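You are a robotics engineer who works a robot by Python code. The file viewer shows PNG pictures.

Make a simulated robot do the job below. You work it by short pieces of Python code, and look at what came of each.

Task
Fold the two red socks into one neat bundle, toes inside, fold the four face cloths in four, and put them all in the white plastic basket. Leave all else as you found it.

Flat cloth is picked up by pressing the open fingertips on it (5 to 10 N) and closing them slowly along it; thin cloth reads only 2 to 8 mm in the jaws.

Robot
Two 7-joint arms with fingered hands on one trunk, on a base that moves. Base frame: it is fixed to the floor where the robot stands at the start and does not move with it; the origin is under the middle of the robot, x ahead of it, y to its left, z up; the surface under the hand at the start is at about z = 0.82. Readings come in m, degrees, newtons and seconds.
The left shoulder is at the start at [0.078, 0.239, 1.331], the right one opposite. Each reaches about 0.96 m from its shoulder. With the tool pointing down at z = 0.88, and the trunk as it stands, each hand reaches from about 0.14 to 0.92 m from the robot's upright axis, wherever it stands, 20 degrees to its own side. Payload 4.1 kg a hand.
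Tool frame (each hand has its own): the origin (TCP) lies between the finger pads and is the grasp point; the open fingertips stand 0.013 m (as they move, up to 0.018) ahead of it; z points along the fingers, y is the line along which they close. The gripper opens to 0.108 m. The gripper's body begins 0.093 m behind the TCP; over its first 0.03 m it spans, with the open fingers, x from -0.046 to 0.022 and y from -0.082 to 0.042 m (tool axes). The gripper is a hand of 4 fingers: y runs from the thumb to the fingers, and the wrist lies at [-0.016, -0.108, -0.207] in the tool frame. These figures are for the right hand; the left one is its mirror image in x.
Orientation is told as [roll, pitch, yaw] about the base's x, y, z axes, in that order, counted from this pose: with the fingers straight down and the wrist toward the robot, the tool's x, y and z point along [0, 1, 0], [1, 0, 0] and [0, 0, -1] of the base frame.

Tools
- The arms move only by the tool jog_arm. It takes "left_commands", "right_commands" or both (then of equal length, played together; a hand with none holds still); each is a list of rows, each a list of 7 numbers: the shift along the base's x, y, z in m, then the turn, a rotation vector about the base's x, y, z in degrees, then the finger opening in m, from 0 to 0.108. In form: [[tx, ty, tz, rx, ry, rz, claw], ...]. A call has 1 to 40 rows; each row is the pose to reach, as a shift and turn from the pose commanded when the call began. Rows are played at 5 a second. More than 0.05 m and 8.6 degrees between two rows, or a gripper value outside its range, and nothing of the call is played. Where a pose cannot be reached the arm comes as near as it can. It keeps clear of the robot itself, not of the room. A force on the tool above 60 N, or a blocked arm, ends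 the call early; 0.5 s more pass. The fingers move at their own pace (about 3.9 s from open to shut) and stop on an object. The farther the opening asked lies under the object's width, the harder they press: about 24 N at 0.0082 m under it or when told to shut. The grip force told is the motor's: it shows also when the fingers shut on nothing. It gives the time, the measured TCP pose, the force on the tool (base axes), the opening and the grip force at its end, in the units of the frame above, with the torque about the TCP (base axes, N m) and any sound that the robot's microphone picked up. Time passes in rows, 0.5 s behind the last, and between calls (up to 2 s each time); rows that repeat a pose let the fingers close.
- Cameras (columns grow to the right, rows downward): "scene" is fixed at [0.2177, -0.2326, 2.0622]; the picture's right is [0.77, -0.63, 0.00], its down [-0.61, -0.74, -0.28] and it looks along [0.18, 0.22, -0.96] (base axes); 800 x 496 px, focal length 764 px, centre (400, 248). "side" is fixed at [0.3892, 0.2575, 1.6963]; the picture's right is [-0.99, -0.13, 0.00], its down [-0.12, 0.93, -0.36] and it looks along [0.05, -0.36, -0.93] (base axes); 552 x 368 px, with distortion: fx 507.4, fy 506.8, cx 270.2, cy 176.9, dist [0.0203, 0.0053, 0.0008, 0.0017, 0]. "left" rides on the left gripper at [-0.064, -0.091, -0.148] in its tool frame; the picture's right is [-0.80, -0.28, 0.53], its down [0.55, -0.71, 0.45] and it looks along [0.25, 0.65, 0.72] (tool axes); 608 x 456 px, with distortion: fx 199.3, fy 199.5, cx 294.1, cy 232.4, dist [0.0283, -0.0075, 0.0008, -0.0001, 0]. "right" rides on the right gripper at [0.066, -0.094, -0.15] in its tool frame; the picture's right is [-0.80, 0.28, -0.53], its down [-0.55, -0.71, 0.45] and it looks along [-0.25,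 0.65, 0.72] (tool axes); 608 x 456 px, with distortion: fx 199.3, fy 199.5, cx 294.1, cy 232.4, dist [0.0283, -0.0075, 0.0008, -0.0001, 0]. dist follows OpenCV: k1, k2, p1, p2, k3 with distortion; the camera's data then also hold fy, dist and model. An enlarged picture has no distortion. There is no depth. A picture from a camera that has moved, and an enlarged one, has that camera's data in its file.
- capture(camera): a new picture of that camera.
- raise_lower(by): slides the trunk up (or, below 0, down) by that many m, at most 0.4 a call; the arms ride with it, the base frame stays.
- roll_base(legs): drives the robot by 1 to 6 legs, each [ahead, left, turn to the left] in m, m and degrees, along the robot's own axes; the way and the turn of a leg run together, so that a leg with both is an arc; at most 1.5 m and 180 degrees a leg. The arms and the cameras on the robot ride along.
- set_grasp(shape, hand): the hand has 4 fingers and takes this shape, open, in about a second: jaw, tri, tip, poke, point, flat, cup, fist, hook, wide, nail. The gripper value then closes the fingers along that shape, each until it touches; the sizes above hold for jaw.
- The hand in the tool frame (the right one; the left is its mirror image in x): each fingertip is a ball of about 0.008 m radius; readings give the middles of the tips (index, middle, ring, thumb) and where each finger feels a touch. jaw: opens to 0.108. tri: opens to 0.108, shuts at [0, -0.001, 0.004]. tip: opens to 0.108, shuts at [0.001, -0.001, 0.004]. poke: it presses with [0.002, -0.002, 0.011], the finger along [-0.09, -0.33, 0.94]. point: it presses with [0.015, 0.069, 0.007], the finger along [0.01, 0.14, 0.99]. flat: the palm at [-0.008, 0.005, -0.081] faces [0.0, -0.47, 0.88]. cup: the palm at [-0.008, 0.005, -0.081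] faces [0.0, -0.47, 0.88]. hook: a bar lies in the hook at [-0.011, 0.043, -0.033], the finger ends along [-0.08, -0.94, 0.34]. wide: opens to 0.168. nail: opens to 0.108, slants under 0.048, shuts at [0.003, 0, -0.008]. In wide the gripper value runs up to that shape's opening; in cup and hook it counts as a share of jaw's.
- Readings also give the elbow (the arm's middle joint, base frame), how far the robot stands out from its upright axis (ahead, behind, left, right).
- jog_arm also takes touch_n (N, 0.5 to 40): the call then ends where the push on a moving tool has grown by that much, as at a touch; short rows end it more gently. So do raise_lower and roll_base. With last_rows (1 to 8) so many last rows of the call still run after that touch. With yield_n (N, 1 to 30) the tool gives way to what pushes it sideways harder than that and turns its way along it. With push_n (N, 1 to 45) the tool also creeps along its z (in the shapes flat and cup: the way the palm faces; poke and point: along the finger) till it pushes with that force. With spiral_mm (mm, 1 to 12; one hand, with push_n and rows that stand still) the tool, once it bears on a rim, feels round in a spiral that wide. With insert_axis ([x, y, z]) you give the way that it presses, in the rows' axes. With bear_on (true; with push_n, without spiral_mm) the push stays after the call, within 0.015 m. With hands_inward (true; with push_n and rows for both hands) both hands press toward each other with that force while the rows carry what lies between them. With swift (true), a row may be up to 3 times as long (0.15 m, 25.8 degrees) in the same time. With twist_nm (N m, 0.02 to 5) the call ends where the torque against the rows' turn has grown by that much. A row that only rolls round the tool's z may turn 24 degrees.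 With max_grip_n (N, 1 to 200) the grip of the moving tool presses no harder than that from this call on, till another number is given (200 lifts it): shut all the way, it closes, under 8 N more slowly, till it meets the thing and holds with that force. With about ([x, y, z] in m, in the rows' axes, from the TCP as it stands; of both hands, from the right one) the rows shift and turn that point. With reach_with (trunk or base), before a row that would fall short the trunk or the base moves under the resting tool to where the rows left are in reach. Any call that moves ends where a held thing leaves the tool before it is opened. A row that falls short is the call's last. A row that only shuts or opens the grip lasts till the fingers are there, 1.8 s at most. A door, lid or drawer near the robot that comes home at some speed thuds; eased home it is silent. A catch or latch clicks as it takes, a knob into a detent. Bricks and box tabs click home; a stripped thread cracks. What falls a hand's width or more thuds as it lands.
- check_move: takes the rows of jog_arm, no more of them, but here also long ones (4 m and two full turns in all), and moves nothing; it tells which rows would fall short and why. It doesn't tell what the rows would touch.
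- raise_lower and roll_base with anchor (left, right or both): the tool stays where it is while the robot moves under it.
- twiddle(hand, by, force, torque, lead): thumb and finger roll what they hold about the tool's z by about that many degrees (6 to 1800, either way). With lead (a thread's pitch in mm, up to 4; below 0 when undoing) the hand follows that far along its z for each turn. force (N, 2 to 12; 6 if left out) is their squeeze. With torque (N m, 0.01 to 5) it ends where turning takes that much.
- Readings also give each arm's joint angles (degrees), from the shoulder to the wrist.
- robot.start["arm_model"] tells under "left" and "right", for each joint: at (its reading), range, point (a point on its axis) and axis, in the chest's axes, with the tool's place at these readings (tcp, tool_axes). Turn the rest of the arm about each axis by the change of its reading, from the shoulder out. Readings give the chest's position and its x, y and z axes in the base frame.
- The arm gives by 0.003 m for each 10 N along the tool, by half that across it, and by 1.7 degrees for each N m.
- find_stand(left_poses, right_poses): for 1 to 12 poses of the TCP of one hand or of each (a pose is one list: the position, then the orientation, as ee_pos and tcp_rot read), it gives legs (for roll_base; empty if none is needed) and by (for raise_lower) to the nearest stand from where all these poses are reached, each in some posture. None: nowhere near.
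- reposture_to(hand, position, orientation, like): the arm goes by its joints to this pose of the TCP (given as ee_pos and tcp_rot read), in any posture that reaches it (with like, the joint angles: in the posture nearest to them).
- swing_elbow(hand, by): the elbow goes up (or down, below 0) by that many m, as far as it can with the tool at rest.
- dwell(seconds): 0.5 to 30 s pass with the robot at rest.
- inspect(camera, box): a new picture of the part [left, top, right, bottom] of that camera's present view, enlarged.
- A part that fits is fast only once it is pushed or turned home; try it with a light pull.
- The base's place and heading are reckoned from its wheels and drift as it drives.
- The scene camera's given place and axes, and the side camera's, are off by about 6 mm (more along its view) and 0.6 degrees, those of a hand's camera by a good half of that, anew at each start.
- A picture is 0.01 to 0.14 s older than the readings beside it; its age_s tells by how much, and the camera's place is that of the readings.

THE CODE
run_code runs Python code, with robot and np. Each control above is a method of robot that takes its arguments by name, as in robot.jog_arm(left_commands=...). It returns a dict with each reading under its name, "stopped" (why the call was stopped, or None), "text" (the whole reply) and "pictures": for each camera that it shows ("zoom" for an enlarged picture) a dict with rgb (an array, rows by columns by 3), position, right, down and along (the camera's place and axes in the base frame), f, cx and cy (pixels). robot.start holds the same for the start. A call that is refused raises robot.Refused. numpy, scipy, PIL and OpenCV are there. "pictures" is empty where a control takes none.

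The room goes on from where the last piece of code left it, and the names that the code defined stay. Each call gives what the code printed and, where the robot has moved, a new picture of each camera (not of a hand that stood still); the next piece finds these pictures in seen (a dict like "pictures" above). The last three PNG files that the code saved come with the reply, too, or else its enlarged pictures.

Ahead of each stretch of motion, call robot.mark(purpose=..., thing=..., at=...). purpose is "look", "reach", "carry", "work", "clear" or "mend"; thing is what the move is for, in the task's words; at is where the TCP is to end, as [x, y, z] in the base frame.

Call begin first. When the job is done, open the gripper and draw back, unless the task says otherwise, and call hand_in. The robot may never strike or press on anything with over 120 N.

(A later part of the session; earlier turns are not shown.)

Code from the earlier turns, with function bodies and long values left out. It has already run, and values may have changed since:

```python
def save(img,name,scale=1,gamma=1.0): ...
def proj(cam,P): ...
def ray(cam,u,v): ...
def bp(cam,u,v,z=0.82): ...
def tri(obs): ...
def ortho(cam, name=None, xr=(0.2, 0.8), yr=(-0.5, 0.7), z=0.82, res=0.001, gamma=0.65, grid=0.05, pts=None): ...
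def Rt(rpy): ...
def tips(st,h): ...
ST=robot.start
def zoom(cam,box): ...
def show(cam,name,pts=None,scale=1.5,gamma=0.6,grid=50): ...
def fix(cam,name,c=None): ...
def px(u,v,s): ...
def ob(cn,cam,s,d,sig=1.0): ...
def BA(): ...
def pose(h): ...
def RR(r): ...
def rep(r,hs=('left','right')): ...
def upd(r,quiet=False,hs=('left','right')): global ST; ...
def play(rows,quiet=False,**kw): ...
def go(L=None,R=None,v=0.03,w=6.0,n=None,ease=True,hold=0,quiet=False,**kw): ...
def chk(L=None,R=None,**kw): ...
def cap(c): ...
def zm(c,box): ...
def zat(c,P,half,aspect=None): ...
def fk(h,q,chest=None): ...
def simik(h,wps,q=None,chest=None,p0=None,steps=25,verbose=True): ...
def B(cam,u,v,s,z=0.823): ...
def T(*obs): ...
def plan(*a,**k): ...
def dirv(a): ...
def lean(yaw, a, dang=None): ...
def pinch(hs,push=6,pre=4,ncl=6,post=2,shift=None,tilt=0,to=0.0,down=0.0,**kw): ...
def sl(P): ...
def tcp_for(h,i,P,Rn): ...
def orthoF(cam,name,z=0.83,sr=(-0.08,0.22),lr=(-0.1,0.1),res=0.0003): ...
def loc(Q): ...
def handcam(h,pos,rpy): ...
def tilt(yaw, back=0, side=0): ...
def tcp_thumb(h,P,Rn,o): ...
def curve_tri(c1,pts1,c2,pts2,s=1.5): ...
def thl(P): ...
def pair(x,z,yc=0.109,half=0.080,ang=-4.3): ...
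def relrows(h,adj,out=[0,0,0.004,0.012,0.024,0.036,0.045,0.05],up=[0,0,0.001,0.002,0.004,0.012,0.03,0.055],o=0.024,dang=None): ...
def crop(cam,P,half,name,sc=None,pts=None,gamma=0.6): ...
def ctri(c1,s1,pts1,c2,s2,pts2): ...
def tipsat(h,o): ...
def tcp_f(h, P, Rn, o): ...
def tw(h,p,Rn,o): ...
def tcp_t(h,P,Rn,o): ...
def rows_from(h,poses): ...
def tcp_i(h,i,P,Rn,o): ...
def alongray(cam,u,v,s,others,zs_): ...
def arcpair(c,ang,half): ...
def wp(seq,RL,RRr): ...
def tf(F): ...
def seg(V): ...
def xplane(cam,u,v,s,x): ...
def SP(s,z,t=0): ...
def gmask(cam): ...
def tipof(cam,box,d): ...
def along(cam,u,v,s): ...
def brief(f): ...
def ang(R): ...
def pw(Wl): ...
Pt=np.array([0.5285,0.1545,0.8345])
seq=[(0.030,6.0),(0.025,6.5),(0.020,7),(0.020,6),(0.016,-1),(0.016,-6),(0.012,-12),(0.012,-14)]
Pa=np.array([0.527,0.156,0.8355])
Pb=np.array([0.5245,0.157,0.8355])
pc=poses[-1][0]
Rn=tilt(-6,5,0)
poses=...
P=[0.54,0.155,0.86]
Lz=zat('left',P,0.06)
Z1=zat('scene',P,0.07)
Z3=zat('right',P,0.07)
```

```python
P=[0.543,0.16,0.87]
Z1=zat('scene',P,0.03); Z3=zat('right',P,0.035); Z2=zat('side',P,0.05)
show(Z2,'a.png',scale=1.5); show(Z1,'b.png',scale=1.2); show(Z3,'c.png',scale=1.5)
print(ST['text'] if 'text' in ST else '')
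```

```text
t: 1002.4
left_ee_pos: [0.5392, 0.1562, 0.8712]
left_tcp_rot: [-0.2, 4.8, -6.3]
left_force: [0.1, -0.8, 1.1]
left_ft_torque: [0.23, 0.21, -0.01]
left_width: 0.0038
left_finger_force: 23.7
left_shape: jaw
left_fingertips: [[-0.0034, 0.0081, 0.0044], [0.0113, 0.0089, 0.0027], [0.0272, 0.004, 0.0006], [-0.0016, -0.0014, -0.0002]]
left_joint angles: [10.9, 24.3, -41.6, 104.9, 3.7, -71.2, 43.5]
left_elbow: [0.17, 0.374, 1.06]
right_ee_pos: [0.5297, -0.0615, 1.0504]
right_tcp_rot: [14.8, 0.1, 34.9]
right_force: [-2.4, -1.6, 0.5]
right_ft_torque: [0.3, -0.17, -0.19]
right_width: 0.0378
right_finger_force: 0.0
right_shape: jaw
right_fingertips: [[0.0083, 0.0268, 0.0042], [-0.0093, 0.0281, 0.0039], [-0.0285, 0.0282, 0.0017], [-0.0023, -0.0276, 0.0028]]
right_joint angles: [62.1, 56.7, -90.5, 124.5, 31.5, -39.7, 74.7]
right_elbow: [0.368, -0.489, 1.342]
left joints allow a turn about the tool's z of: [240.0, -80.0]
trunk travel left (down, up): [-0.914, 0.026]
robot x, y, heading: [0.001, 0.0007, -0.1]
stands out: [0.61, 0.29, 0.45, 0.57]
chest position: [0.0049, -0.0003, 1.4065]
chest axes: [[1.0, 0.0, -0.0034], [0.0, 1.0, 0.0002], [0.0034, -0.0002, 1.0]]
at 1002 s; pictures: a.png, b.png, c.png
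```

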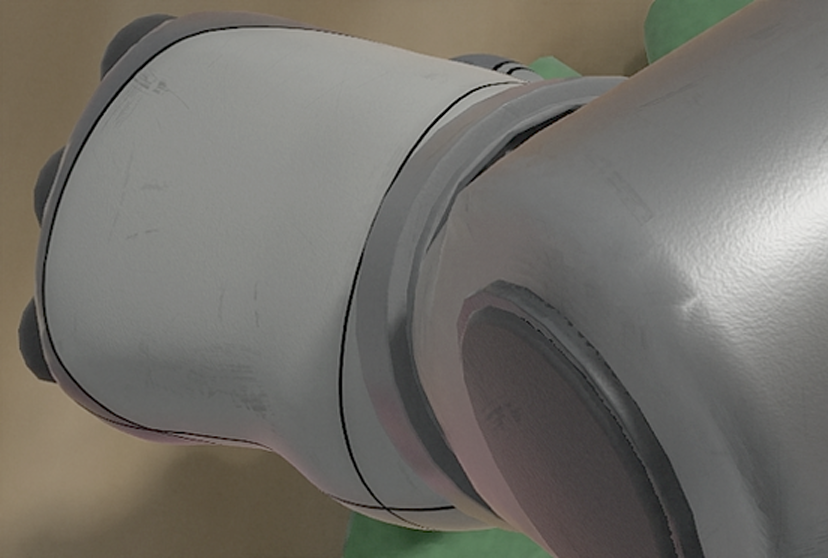

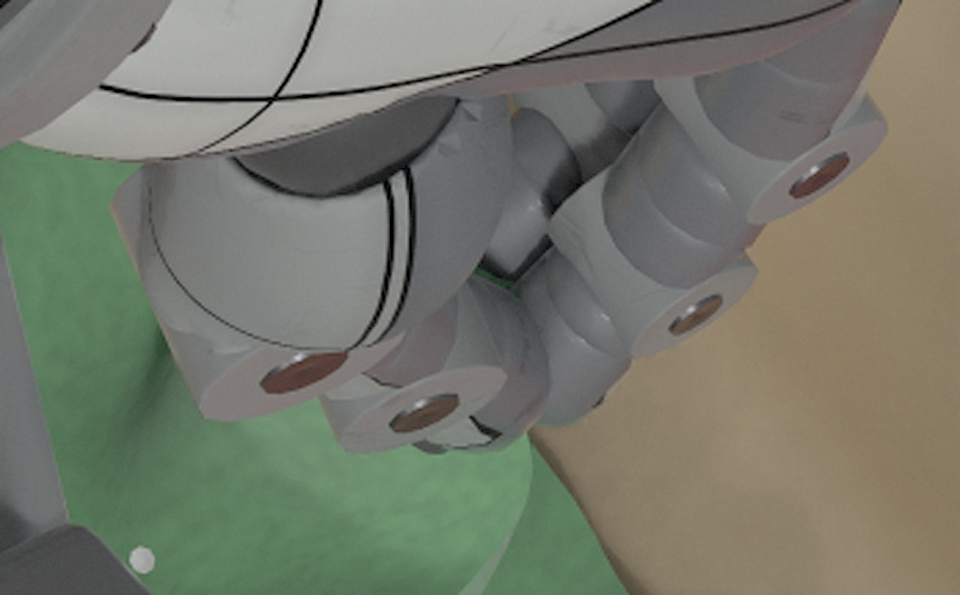

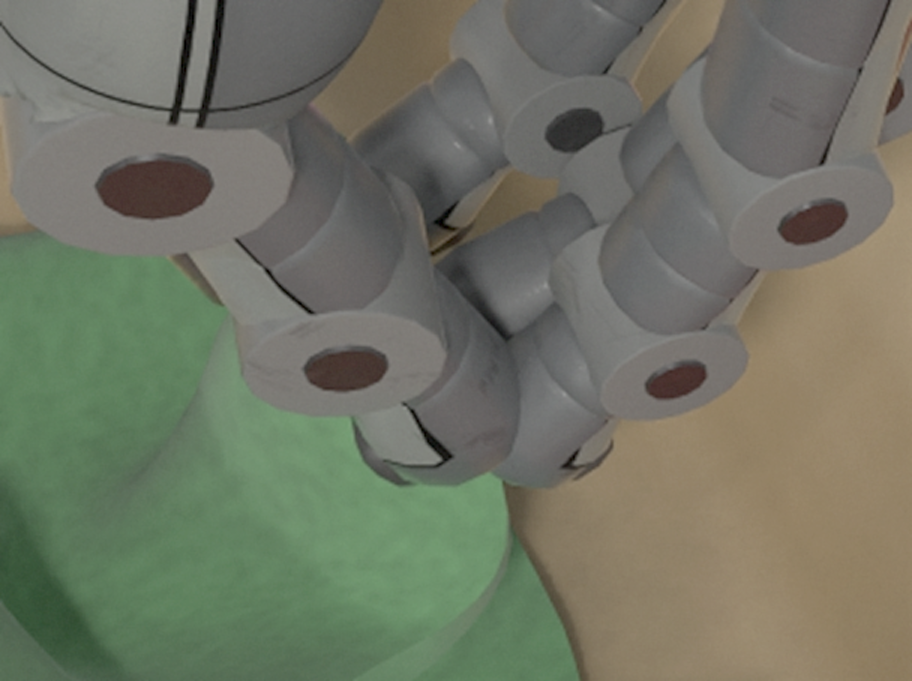

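```python
robot.mark(purpose='mend', thing='green face cloth', at=[0.555,0.235,0.99])
go(L=[([0.553,0.185,0.92],tilt(-6,3,0),0.0),([0.555,0.235,0.99],tilt(-6,0,0),0.0)],v=0.016,w=4)
print(ST['left_fingertips'])
P=[0.555,0.235,0.97]
Lz=zat('left',P,0.06); Z1=zat('scene',P,0.08); Z3=zat('right',P,0.06)
show(Lz,'a.png',scale=1.5); show(Z1,'b.png',scale=1.2); show(Z3,'c.png',scale=1.5)
```

```text
t 1005.1 stopped: None
  left [0.5554, 0.2356, 0.9894] [0.4, 0.4, -5.8] F [-0.9, 0.9, -0.4] w 0.0038 g 24.4 q [12.0, 35.1, -31.9, 121.1, 13.6, -79.6, 40.5]
  | left joints allow a turn about the tool's z of: [240.0, -90.0]
[[-0.0034, 0.0081, 0.0044], [0.0113, 0.0089, 0.0027], [0.0272, 0.004, 0.0006], [-0.0016, -0.0014, -0.0002]]
at 1005 s; pictures: scene, left, side, a.png, b.png, c.png
```

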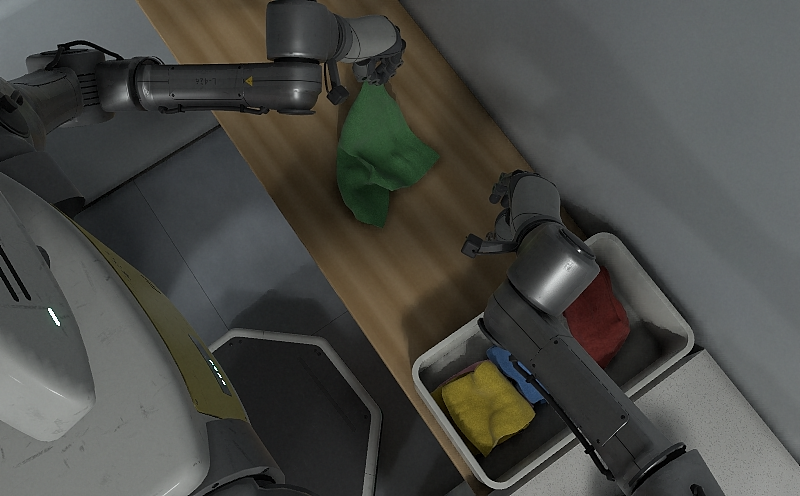

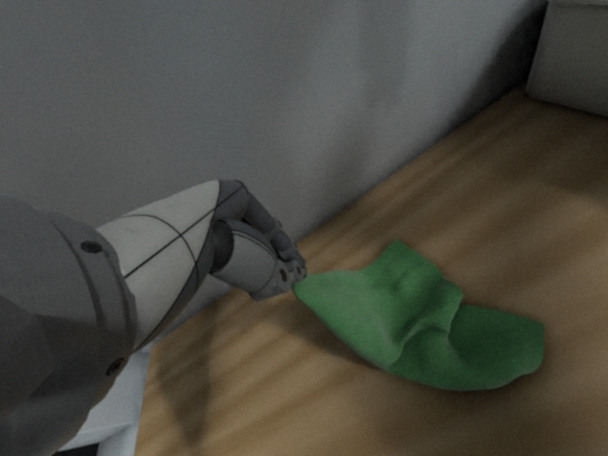

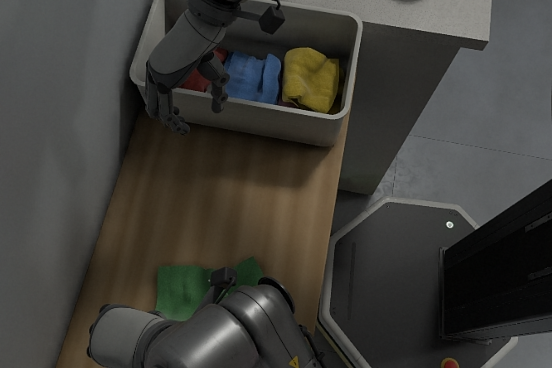

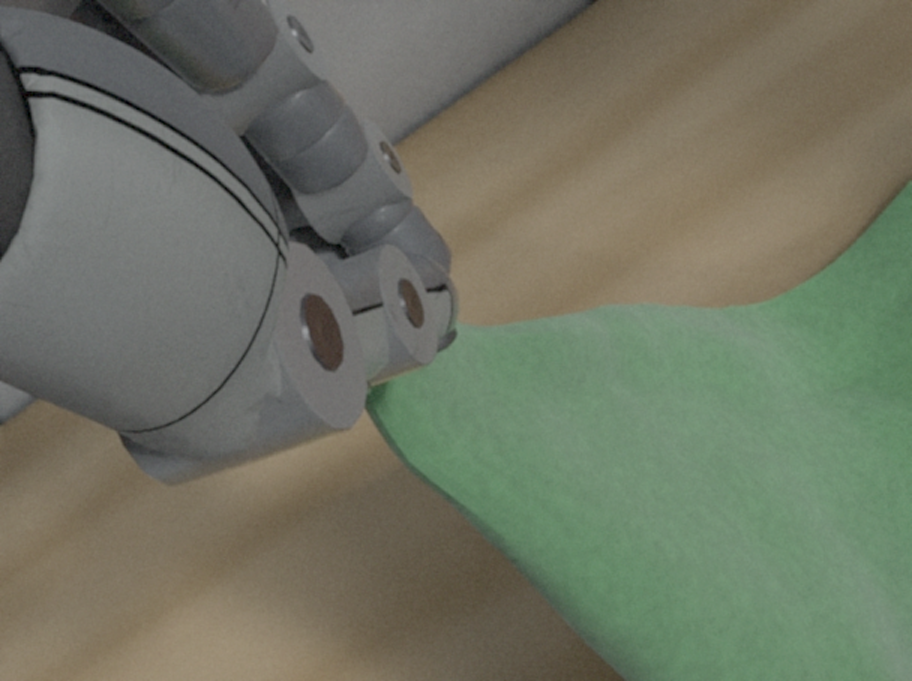

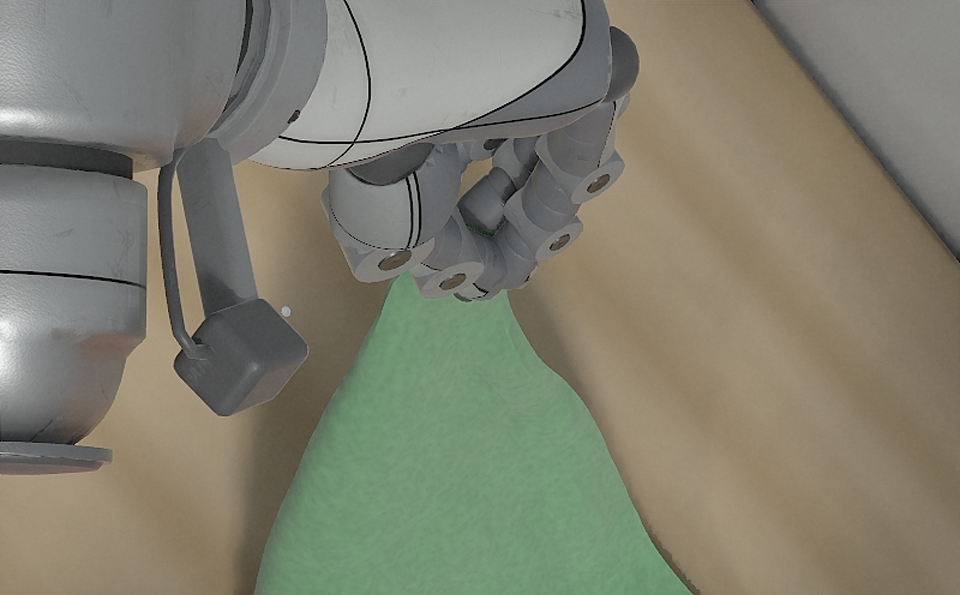

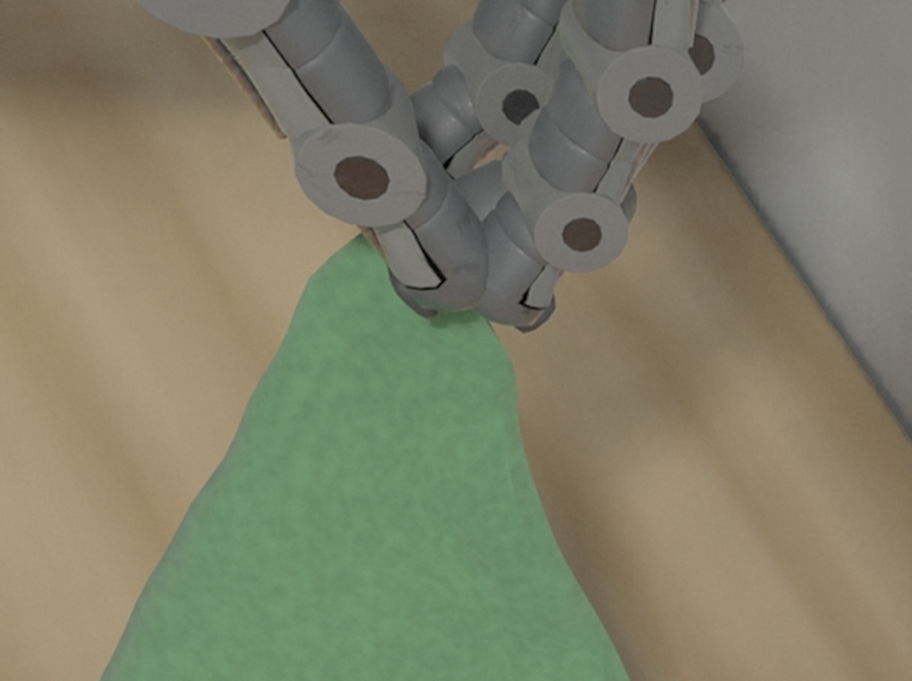

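```python
P=[0.53,0.15,0.87]
Lz=zat('left',P,0.16); Z1=zat('scene',P,0.15); Z3=zat('right',P,0.15)
show(Lz,'a.png',scale=1.5); show(Z1,'b.png',scale=1.2); show(Z3,'c.png',scale=1.5)
```

```text
at 1005 s; pictures: a.png, b.png, c.png
```

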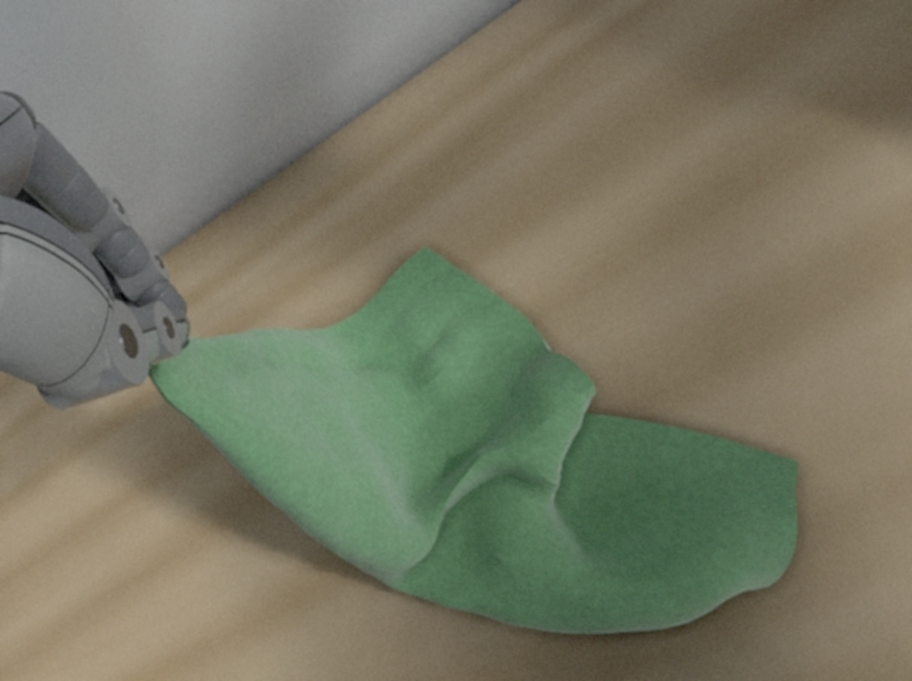

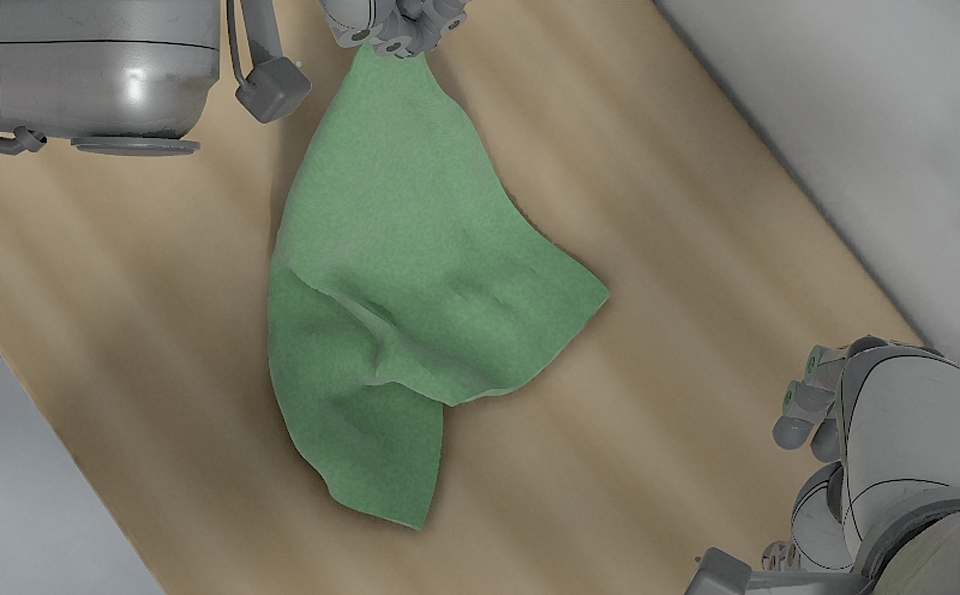

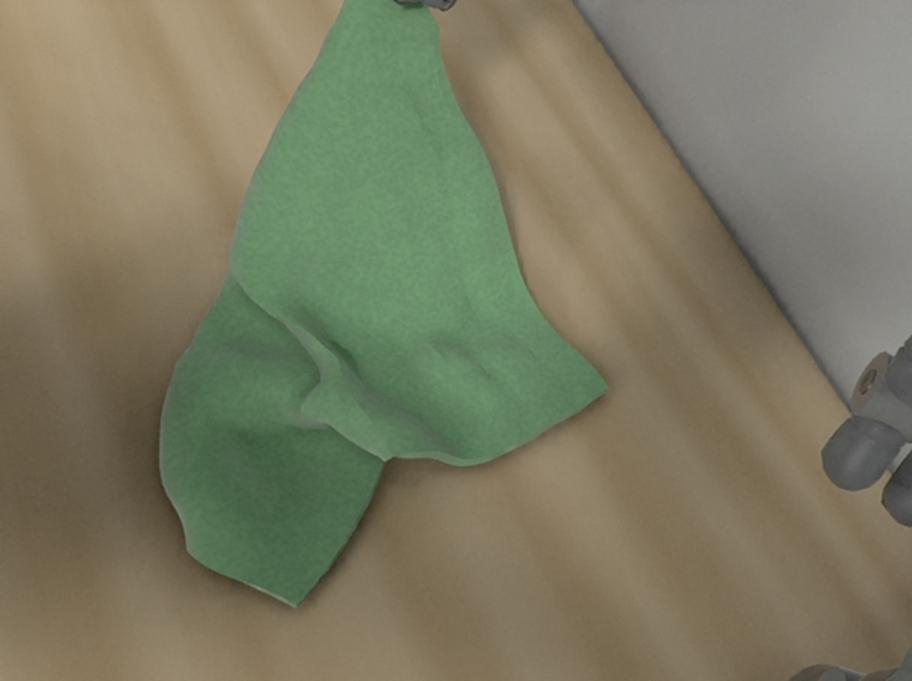

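```python
WL=[([0.545,0.275,1.10],tilt(-3,-4,0),0.0),([0.52,0.305,1.20],tilt(0,-8,0),0.0)]
WR=[([0.535,0.03,1.045],tilt(28,0,-40),0.034),([0.54,0.135,1.03],tilt(20,0,-66),0.03)]
chk(L=WL,R=WR)
simik('left',[(w[0],w[1]) for w in WL]); simik('right',[(w[0],w[1]) for w in WR])
```

```text
11 rows
every row is in reach
left fingertips at the last pose, as now bent (base frame): [[0.528, 0.3, 1.197], [0.528, 0.315, 1.198], [0.524, 0.331, 1.2], [0.519, 0.302, 1.2]]
right fingertips at the last pose, as now bent (base frame): [[0.563, 0.152, 1.035], [0.566, 0.145, 1.02], [0.57, 0.136, 1.004], [0.513, 0.128, 1.027]]
left [0.545 0.275 1.1  ] err 0.000 q [ 14.  41. -22. 134.  21. -90.  43.] elbow [0.19  0.478 1.13 ] wrist [0.424 0.298 1.299]
left [0.52  0.305 1.2  ] err 0.004 q [  17.   47.  -12.  144.   30. -101.   47.] elbow [0.207 0.506 1.164] wrist [0.387 0.323 1.388]
right [0.535 0.03  1.045] err 0.000 q [ 53.  47. -82. 113.  36. -25.  83.] elbow [ 0.37  -0.452  1.269] wrist [ 0.508 -0.149  1.193]
right [0.54  0.135 1.03 ] err 0.000 q [ 38.  29. -71.  99.  33. -12.  88.] elbow [ 0.328 -0.373  1.149] wrist [ 0.505 -0.086  1.099]
at 1005 s; pictures: scene, side
```

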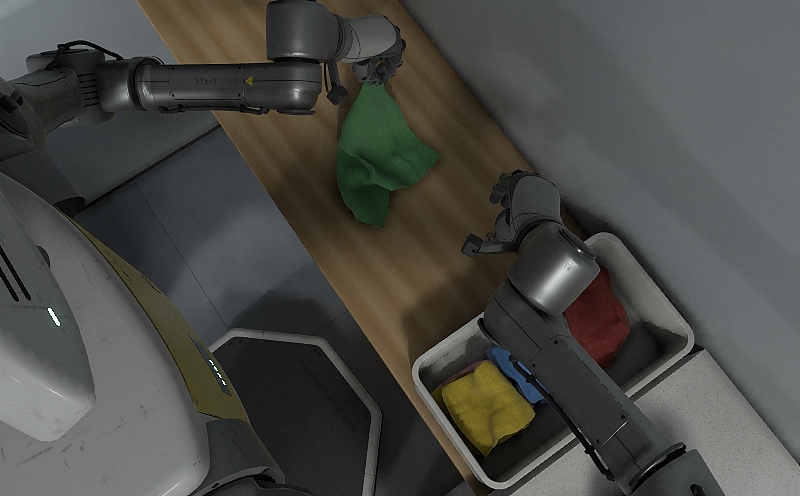

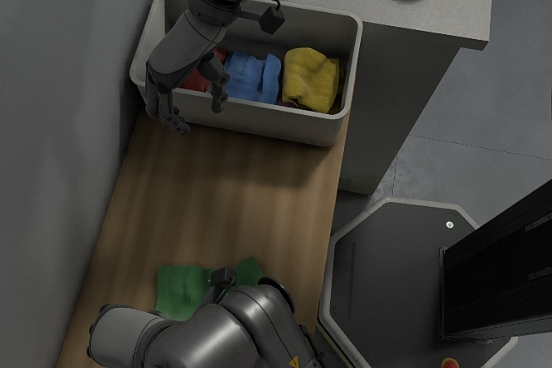

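```python
WL=[([0.548,0.275,1.10],tilt(-3,-4,0),0.0),([0.535,0.305,1.195],tilt(0,-8,0),0.0)]
WR=[([0.535,0.03,1.045],tilt(28,0,-40),0.034),([0.545,0.135,1.025],tilt(20,0,-66),0.03)]
robot.mark(purpose='mend', thing='green face cloth', at=[0.535,0.305,1.195])
go(L=WL,R=WR,v=0.018,w=5)
print(ST['left_fingertips'])
P=[0.54,0.28,1.01]
Lz=zat('left',P,0.14); Z1=zat('scene',P,0.2); Z3=zat('right',P,0.2)
show(Lz,'a.png',scale=1.5); show(Z1,'b.png',scale=1.2); show(Z3,'c.png',scale=1.5)
```

```text
t 1009.5 stopped: None
  left [0.5351, 0.3042, 1.1948] [-0.3, -8.1, -0.2] F [0.1, -0.2, 0.5] w 0.0038 g 23.4 q [18.1, 46.7, -12.8, 142.8, 29.7, -98.9, 46.5]
  right [0.5453, 0.1358, 1.0242] [65.9, 0.0, 19.9] F [-5.0, 0.3, 0.9] w 0.0287 g 0.1 q [38.1, 29.1, -70.5, 98.0, 33.9, -12.0, 86.6]
  | left joints allow a turn about the tool's z of: [250.0, -30.0]
  | right joints allow a turn about the tool's z of: [180.0, -100.0]
[[-0.0034, 0.0081, 0.0044], [0.0113, 0.0089, 0.0027], [0.0272, 0.004, 0.0006], [-0.0016, -0.0014, -0.0002]]
at 1012 s; pictures: scene, right, left, side, a.png, b.png, c.png
```

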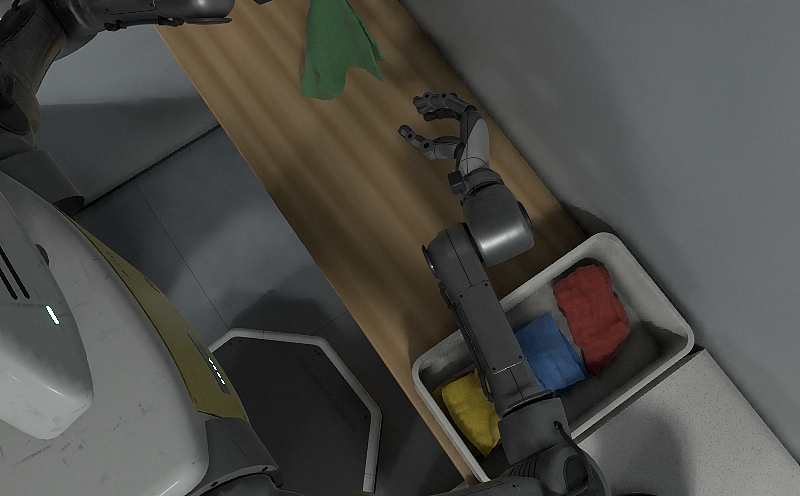

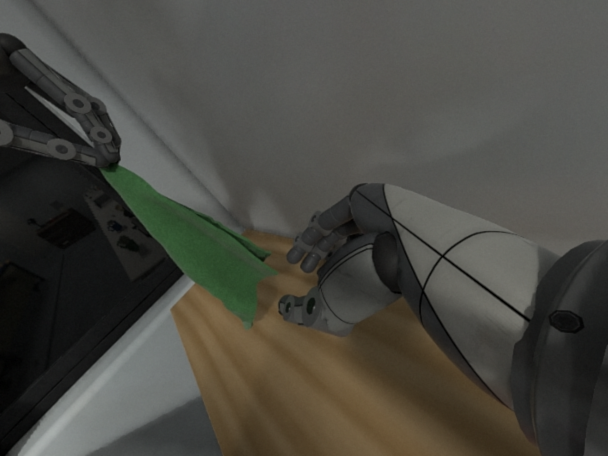

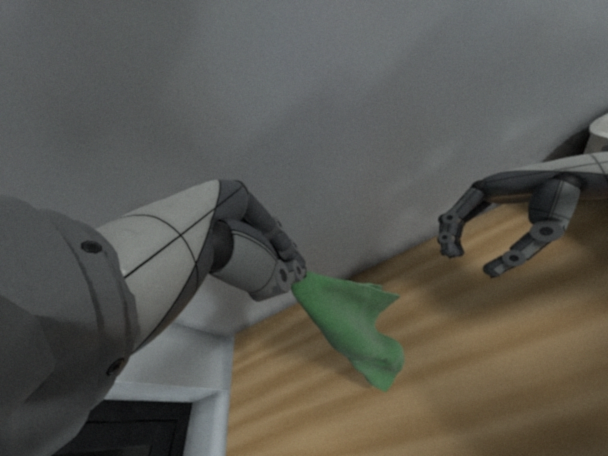

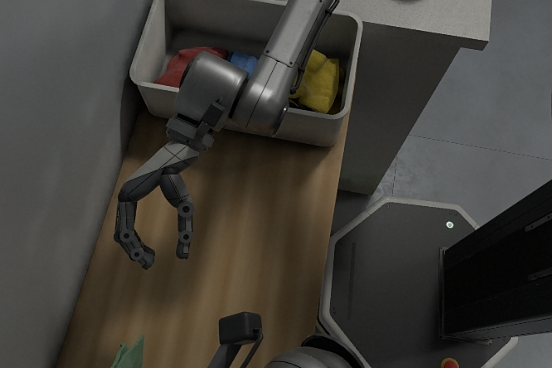

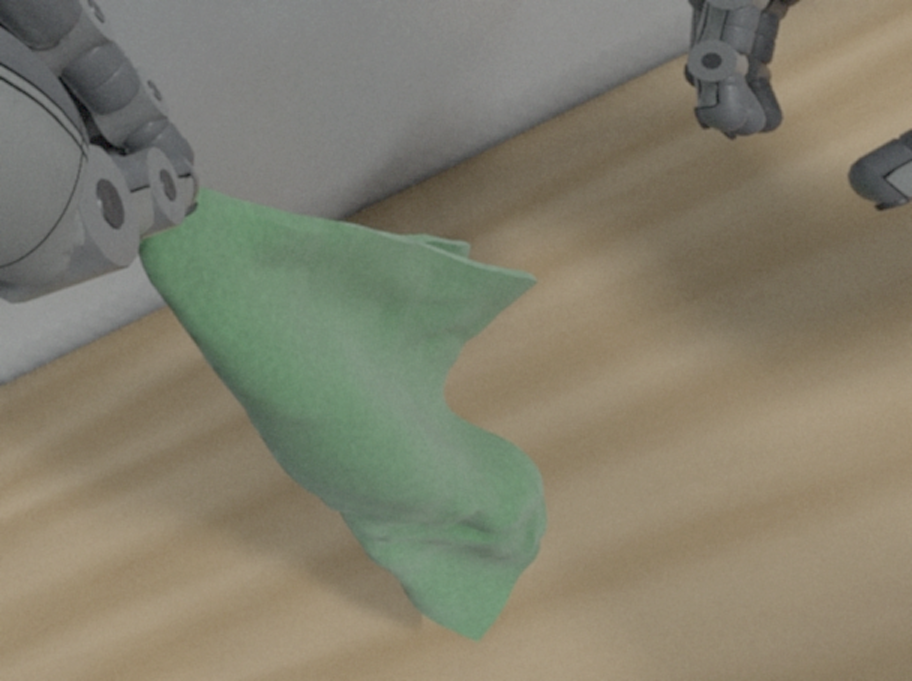

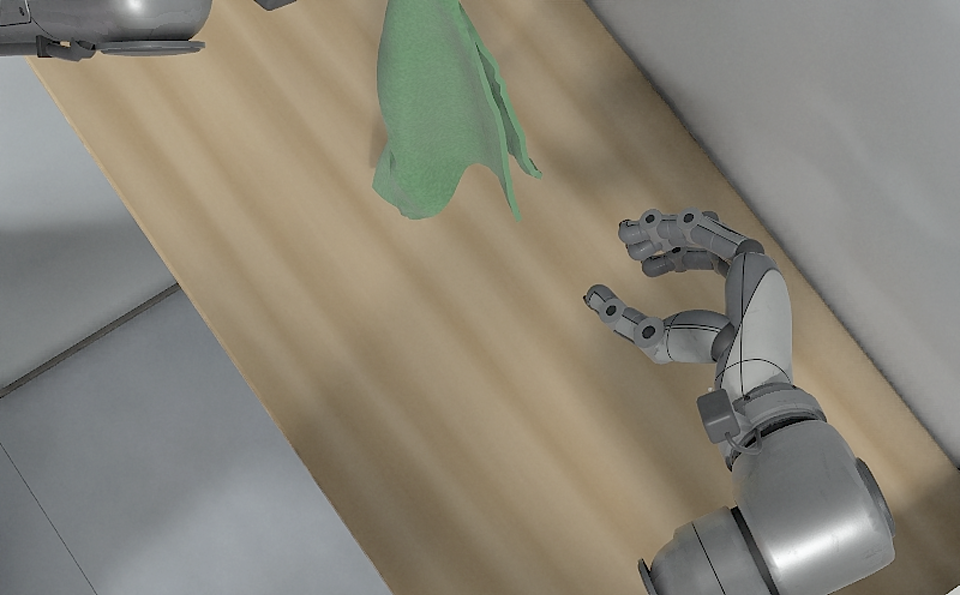

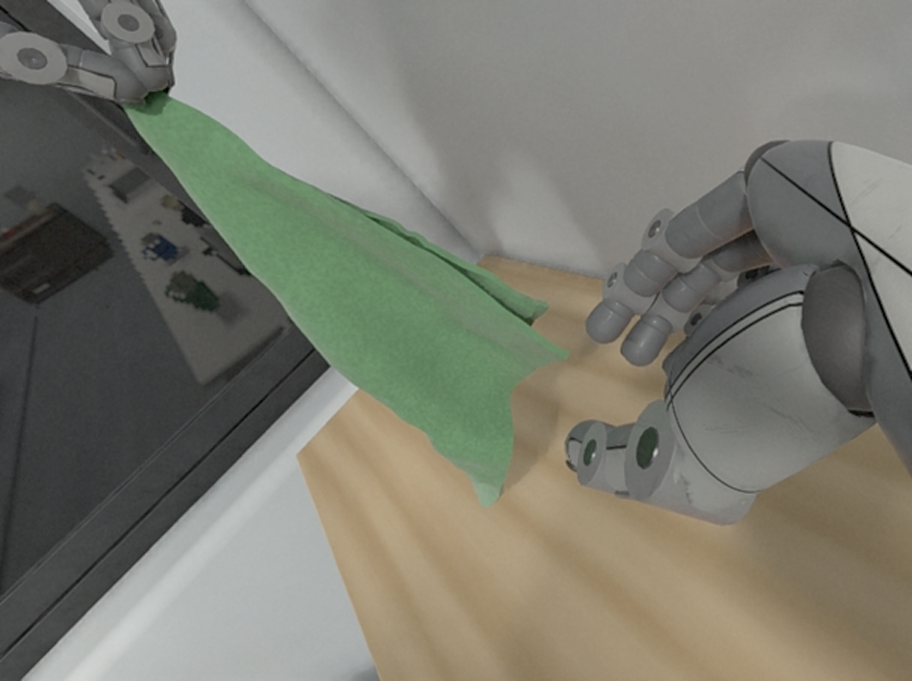

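```python
P=[0.565,0.26,0.975]
Lz=zat('left',P,0.07); Z1=zat('scene',P,0.07); Z3=zat('right',P,0.07); Z2=zat('side',P,0.07)
show(Lz,'a.png',scale=1.5); show(Z1,'b.png',scale=1.2); show(Z3,'c.png',scale=1.5)
```

```text
at 1016 s; pictures: a.png, b.png, c.png
```

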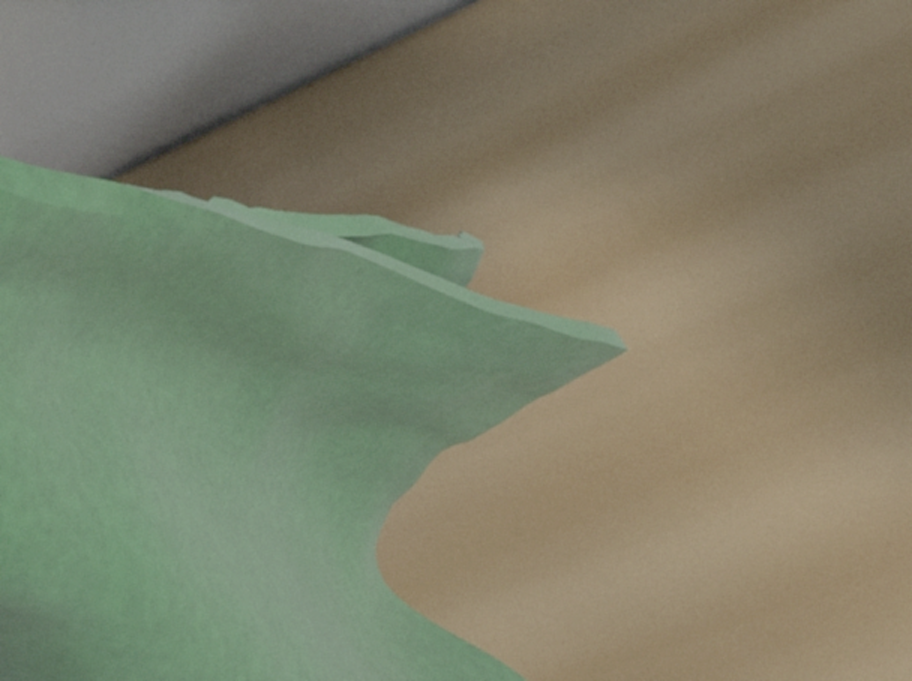

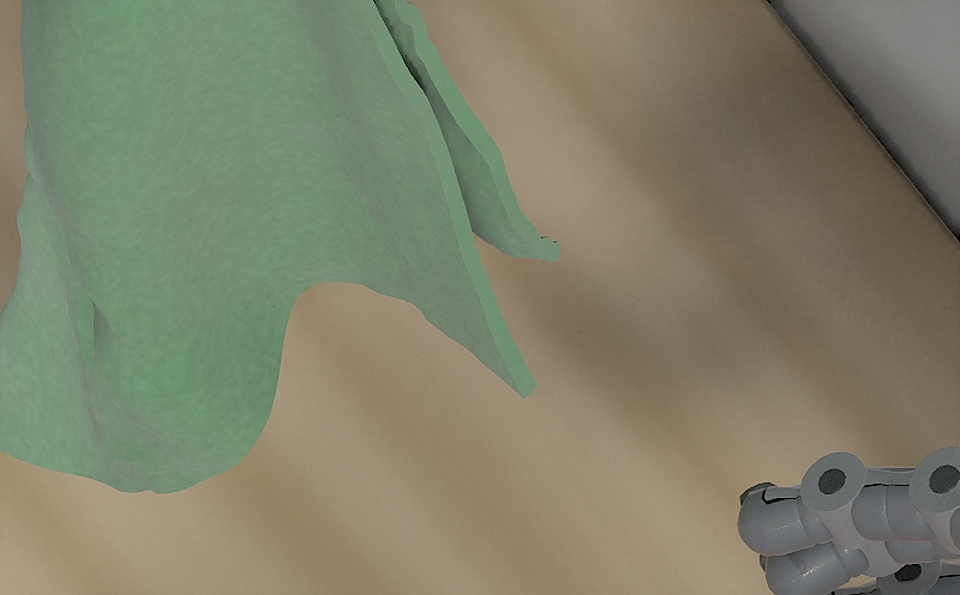

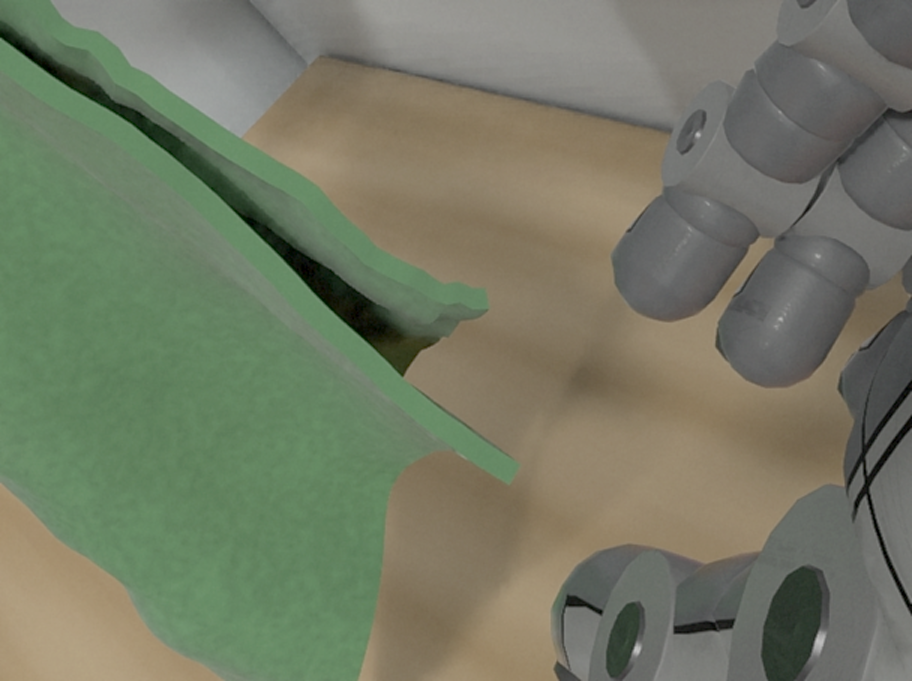

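```python
print('A',T((Lz,624,346,1.5),(Z1,531,391,1.2),(Z3,515,473,1.5)))
print('C',T((Lz,478,243,1.5),(Z1,556,251,1.2),(Z3,486,300,1.5)))
print('A top edge'); ctri(Lz,1.5,[(540,320),(450,292),(340,243),(220,208)],Z1,1.2,[(531,391),(500,330),(470,255),(445,165),(420,98),(375,8)])
print('A low edge'); ctri(Lz,1.5,[(540,397),(465,443),(435,458),(378,540)],Z1,1.2,[(526,397),(470,350),(428,320),(415,303),(360,285),(320,283),(293,305),(280,370),(262,440)])
print('C top edge'); ctri(Lz,1.5,[(430,232),(380,220),(250,213)],Z1,1.2,[(556,251),(530,235),(505,190),(492,155),(440,85),(405,5)])
Z1b=zat('scene',P,0.07); show(Z1b,'b.png',scale=1.2); show(Z2,'a.png',scale=1.6)
```

```text
A (array([0.5547, 0.2347, 0.9657]), np.float64(23.6))
C (array([0.5769, 0.2487, 0.9859]), np.float64(25.8))
A top edge
(540, 320) [0.563 0.244 0.97 ] 0.0
(450, 292) [0.559 0.255 1.009] 0.0
(340, 243) [0.558 0.264 1.048] 0.2
(220, 208) [0.554 0.274 1.086] 0.2
A low edge
(540, 397) [0.524 0.25  1.043] 0.2
(465, 443) [0.536 0.267 1.005] 0.1
(435, 458) [0.543 0.275 0.985] 0.1
(378, 540) [0.545 0.297 0.954] 0.1
C top edge
(430, 232) [0.582 0.253 0.988] 2.1
(380, 220) [0.572 0.258 1.021] 0.1
(250, 213) [0.566 0.274 1.059] 0.2
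at 1016 s; pictures: b.png, a.png
```

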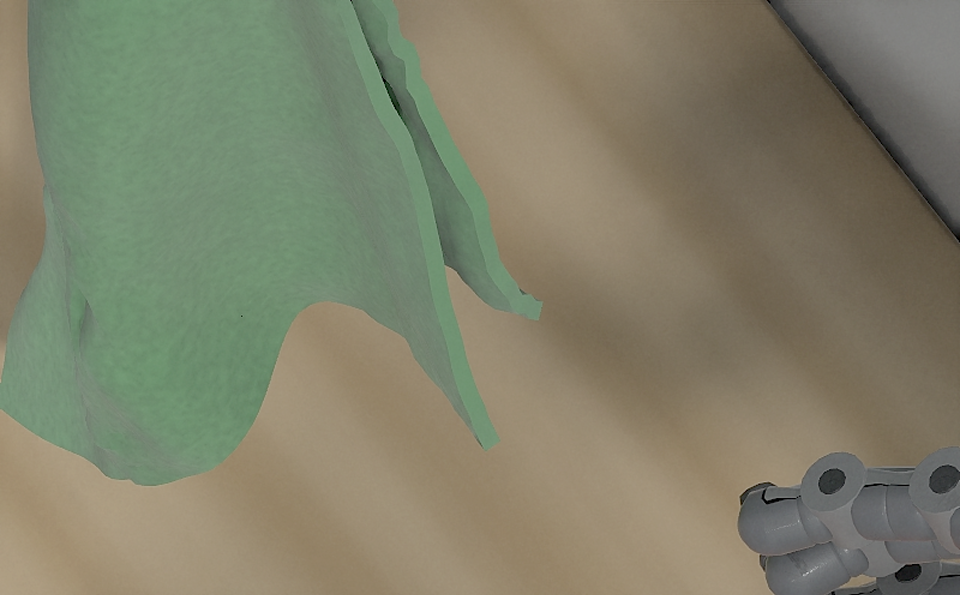

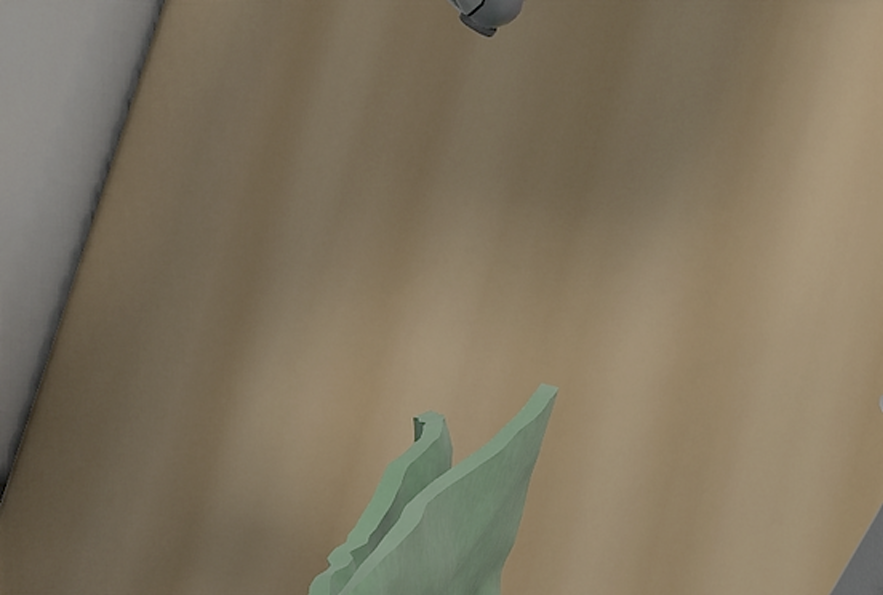

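```python
r=robot.dwell(seconds=6)
def gm(cam):
    a=cam['rgb'].astype(int); return (a[...,1]>a[...,0]+12)&(a[...,1]>a[...,2]+12)
ms=[gm(zat('scene',P,0.07)) for i in range(3)]
print([int((ms[i]^ms[0]).sum()) for i in range(3)])
Lz=zat('left',P,0.07); Z1=zat('scene',P,0.07); Z3=zat('right',P,0.07); Z2=zat('side',P,0.07)
show(Lz,'a.png',scale=1.5); show(Z1,'b.png',scale=1.2); show(Z3,'c.png',scale=1.5)
```

```text
[0, 530, 461]
at 1022 s; pictures: scene, side, a.png, b.png, c.png
```

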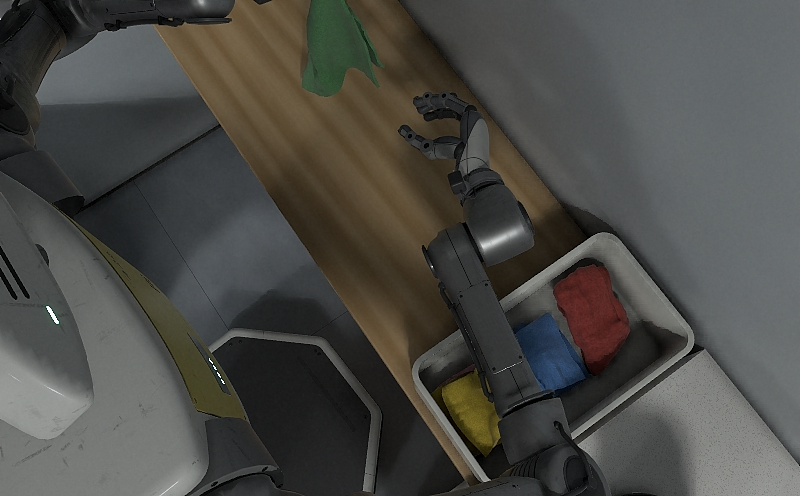

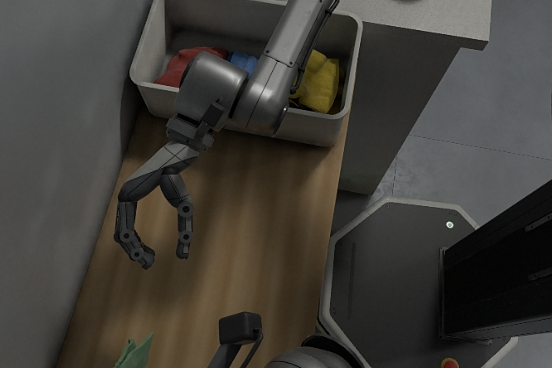

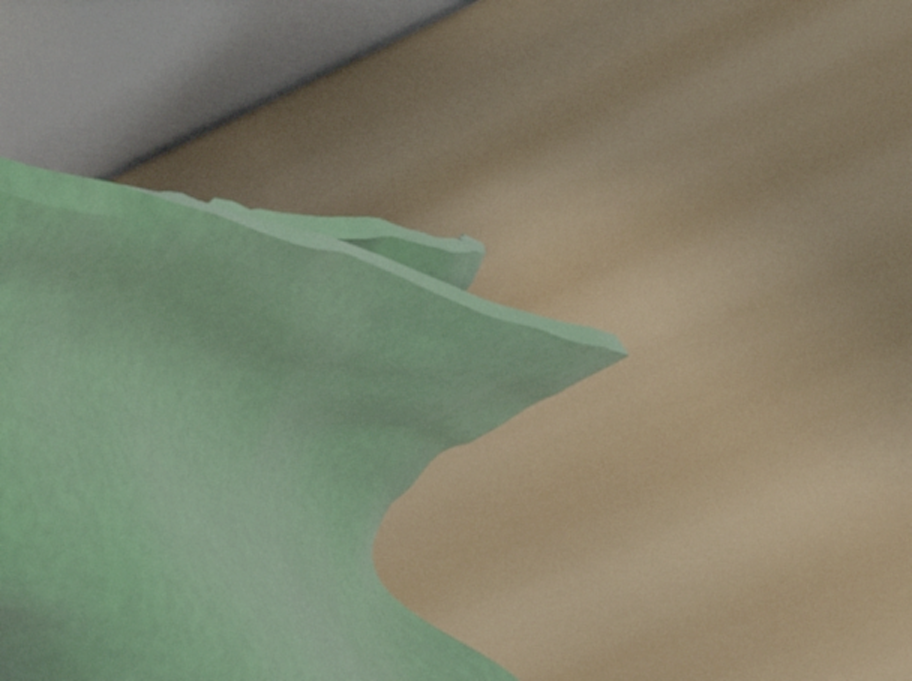

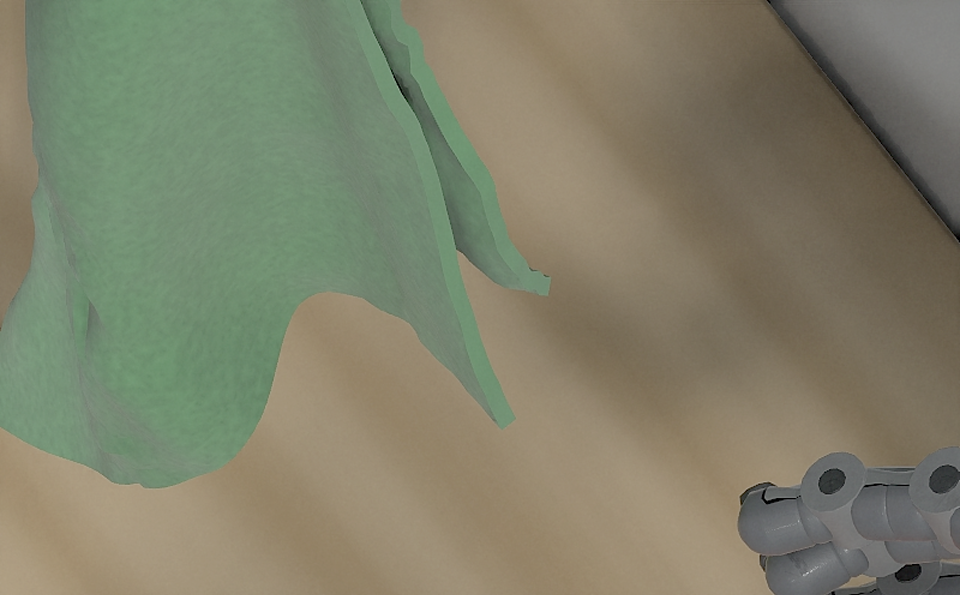

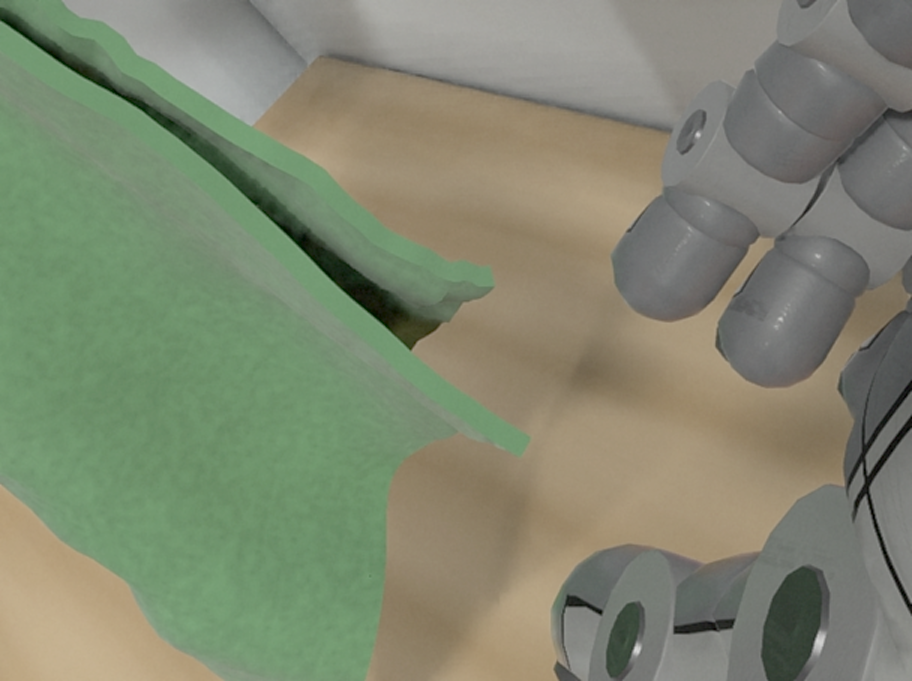

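```python
print('A',T((Lz,625,351,1.5),(Z1,509,424,1.2),(Z3,527,446,1.5)), T((Lz,625,351,1.5),(Z3,527,446,1.5)))
print('C',T((Lz,480,246,1.5),(Z1,549,286,1.2),(Z3,492,279,1.5)))
print('A top edge'); ctri(Lz,1.5,[(560,328),(500,312),(450,291),(340,246),(220,211)],Z3,1.5,[(527,446),(470,408),(415,362),(330,283),(240,195),(150,122),(60,62),(0,28)])
print('A low edge'); ctri(Lz,1.5,[(575,383),(525,410),(468,443),(437,456),(378,540)],Z3,1.5,[(523,455),(490,443),(458,433),(425,447),(400,465),(388,490),(386,550),(378,630)])
print('C top edge'); ctri(Lz,1.5,[(430,238),(380,224),(250,215)],Z3,1.5,[(492,279),(450,274),(390,243),(320,180),(240,125),(130,60),(60,10)])
show(Z2,'a.png',scale=1.6)
print(tips(ST,'right'))
```

```text
A (array([0.5536, 0.2343, 0.9643]), np.float64(2.6)) (array([0.5536, 0.234 , 0.9642]), np.float64(2.3))
C (array([0.5756, 0.2464, 0.9863]), np.float64(4.2))
A top edge
(560, 328) [0.553 0.242 0.989] 0.1
(500, 312) [0.554 0.249 1.004] 0.2
(450, 291) [0.555 0.254 1.019] 0.3
(340, 246) [0.555 0.264 1.055] 0.1
(220, 211) [0.554 0.275 1.081] 9.8
A low edge
(575, 383) [0.555 0.246 0.955] 0.1
(525, 410) [0.556 0.257 0.951] 0.0
(468, 443) [0.56  0.272 0.937] 0.0
(437, 456) [0.561 0.279 0.936] 0.9
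(378, 540) [0.55  0.299 0.938] 0.1
C top edge
(430, 238) [0.567 0.252 1.015] 0.0
(380, 224) [0.567 0.258 1.03 ] 0.0
(250, 215) [0.562 0.273 1.065] 0.1
[[0.5639 0.1505 1.0301]
 [0.5654 0.1428 1.0148]
 [0.571  0.133  0.998 ]
 [0.5228 0.1296 1.0223]]
at 1022 s; pictures: a.png
```

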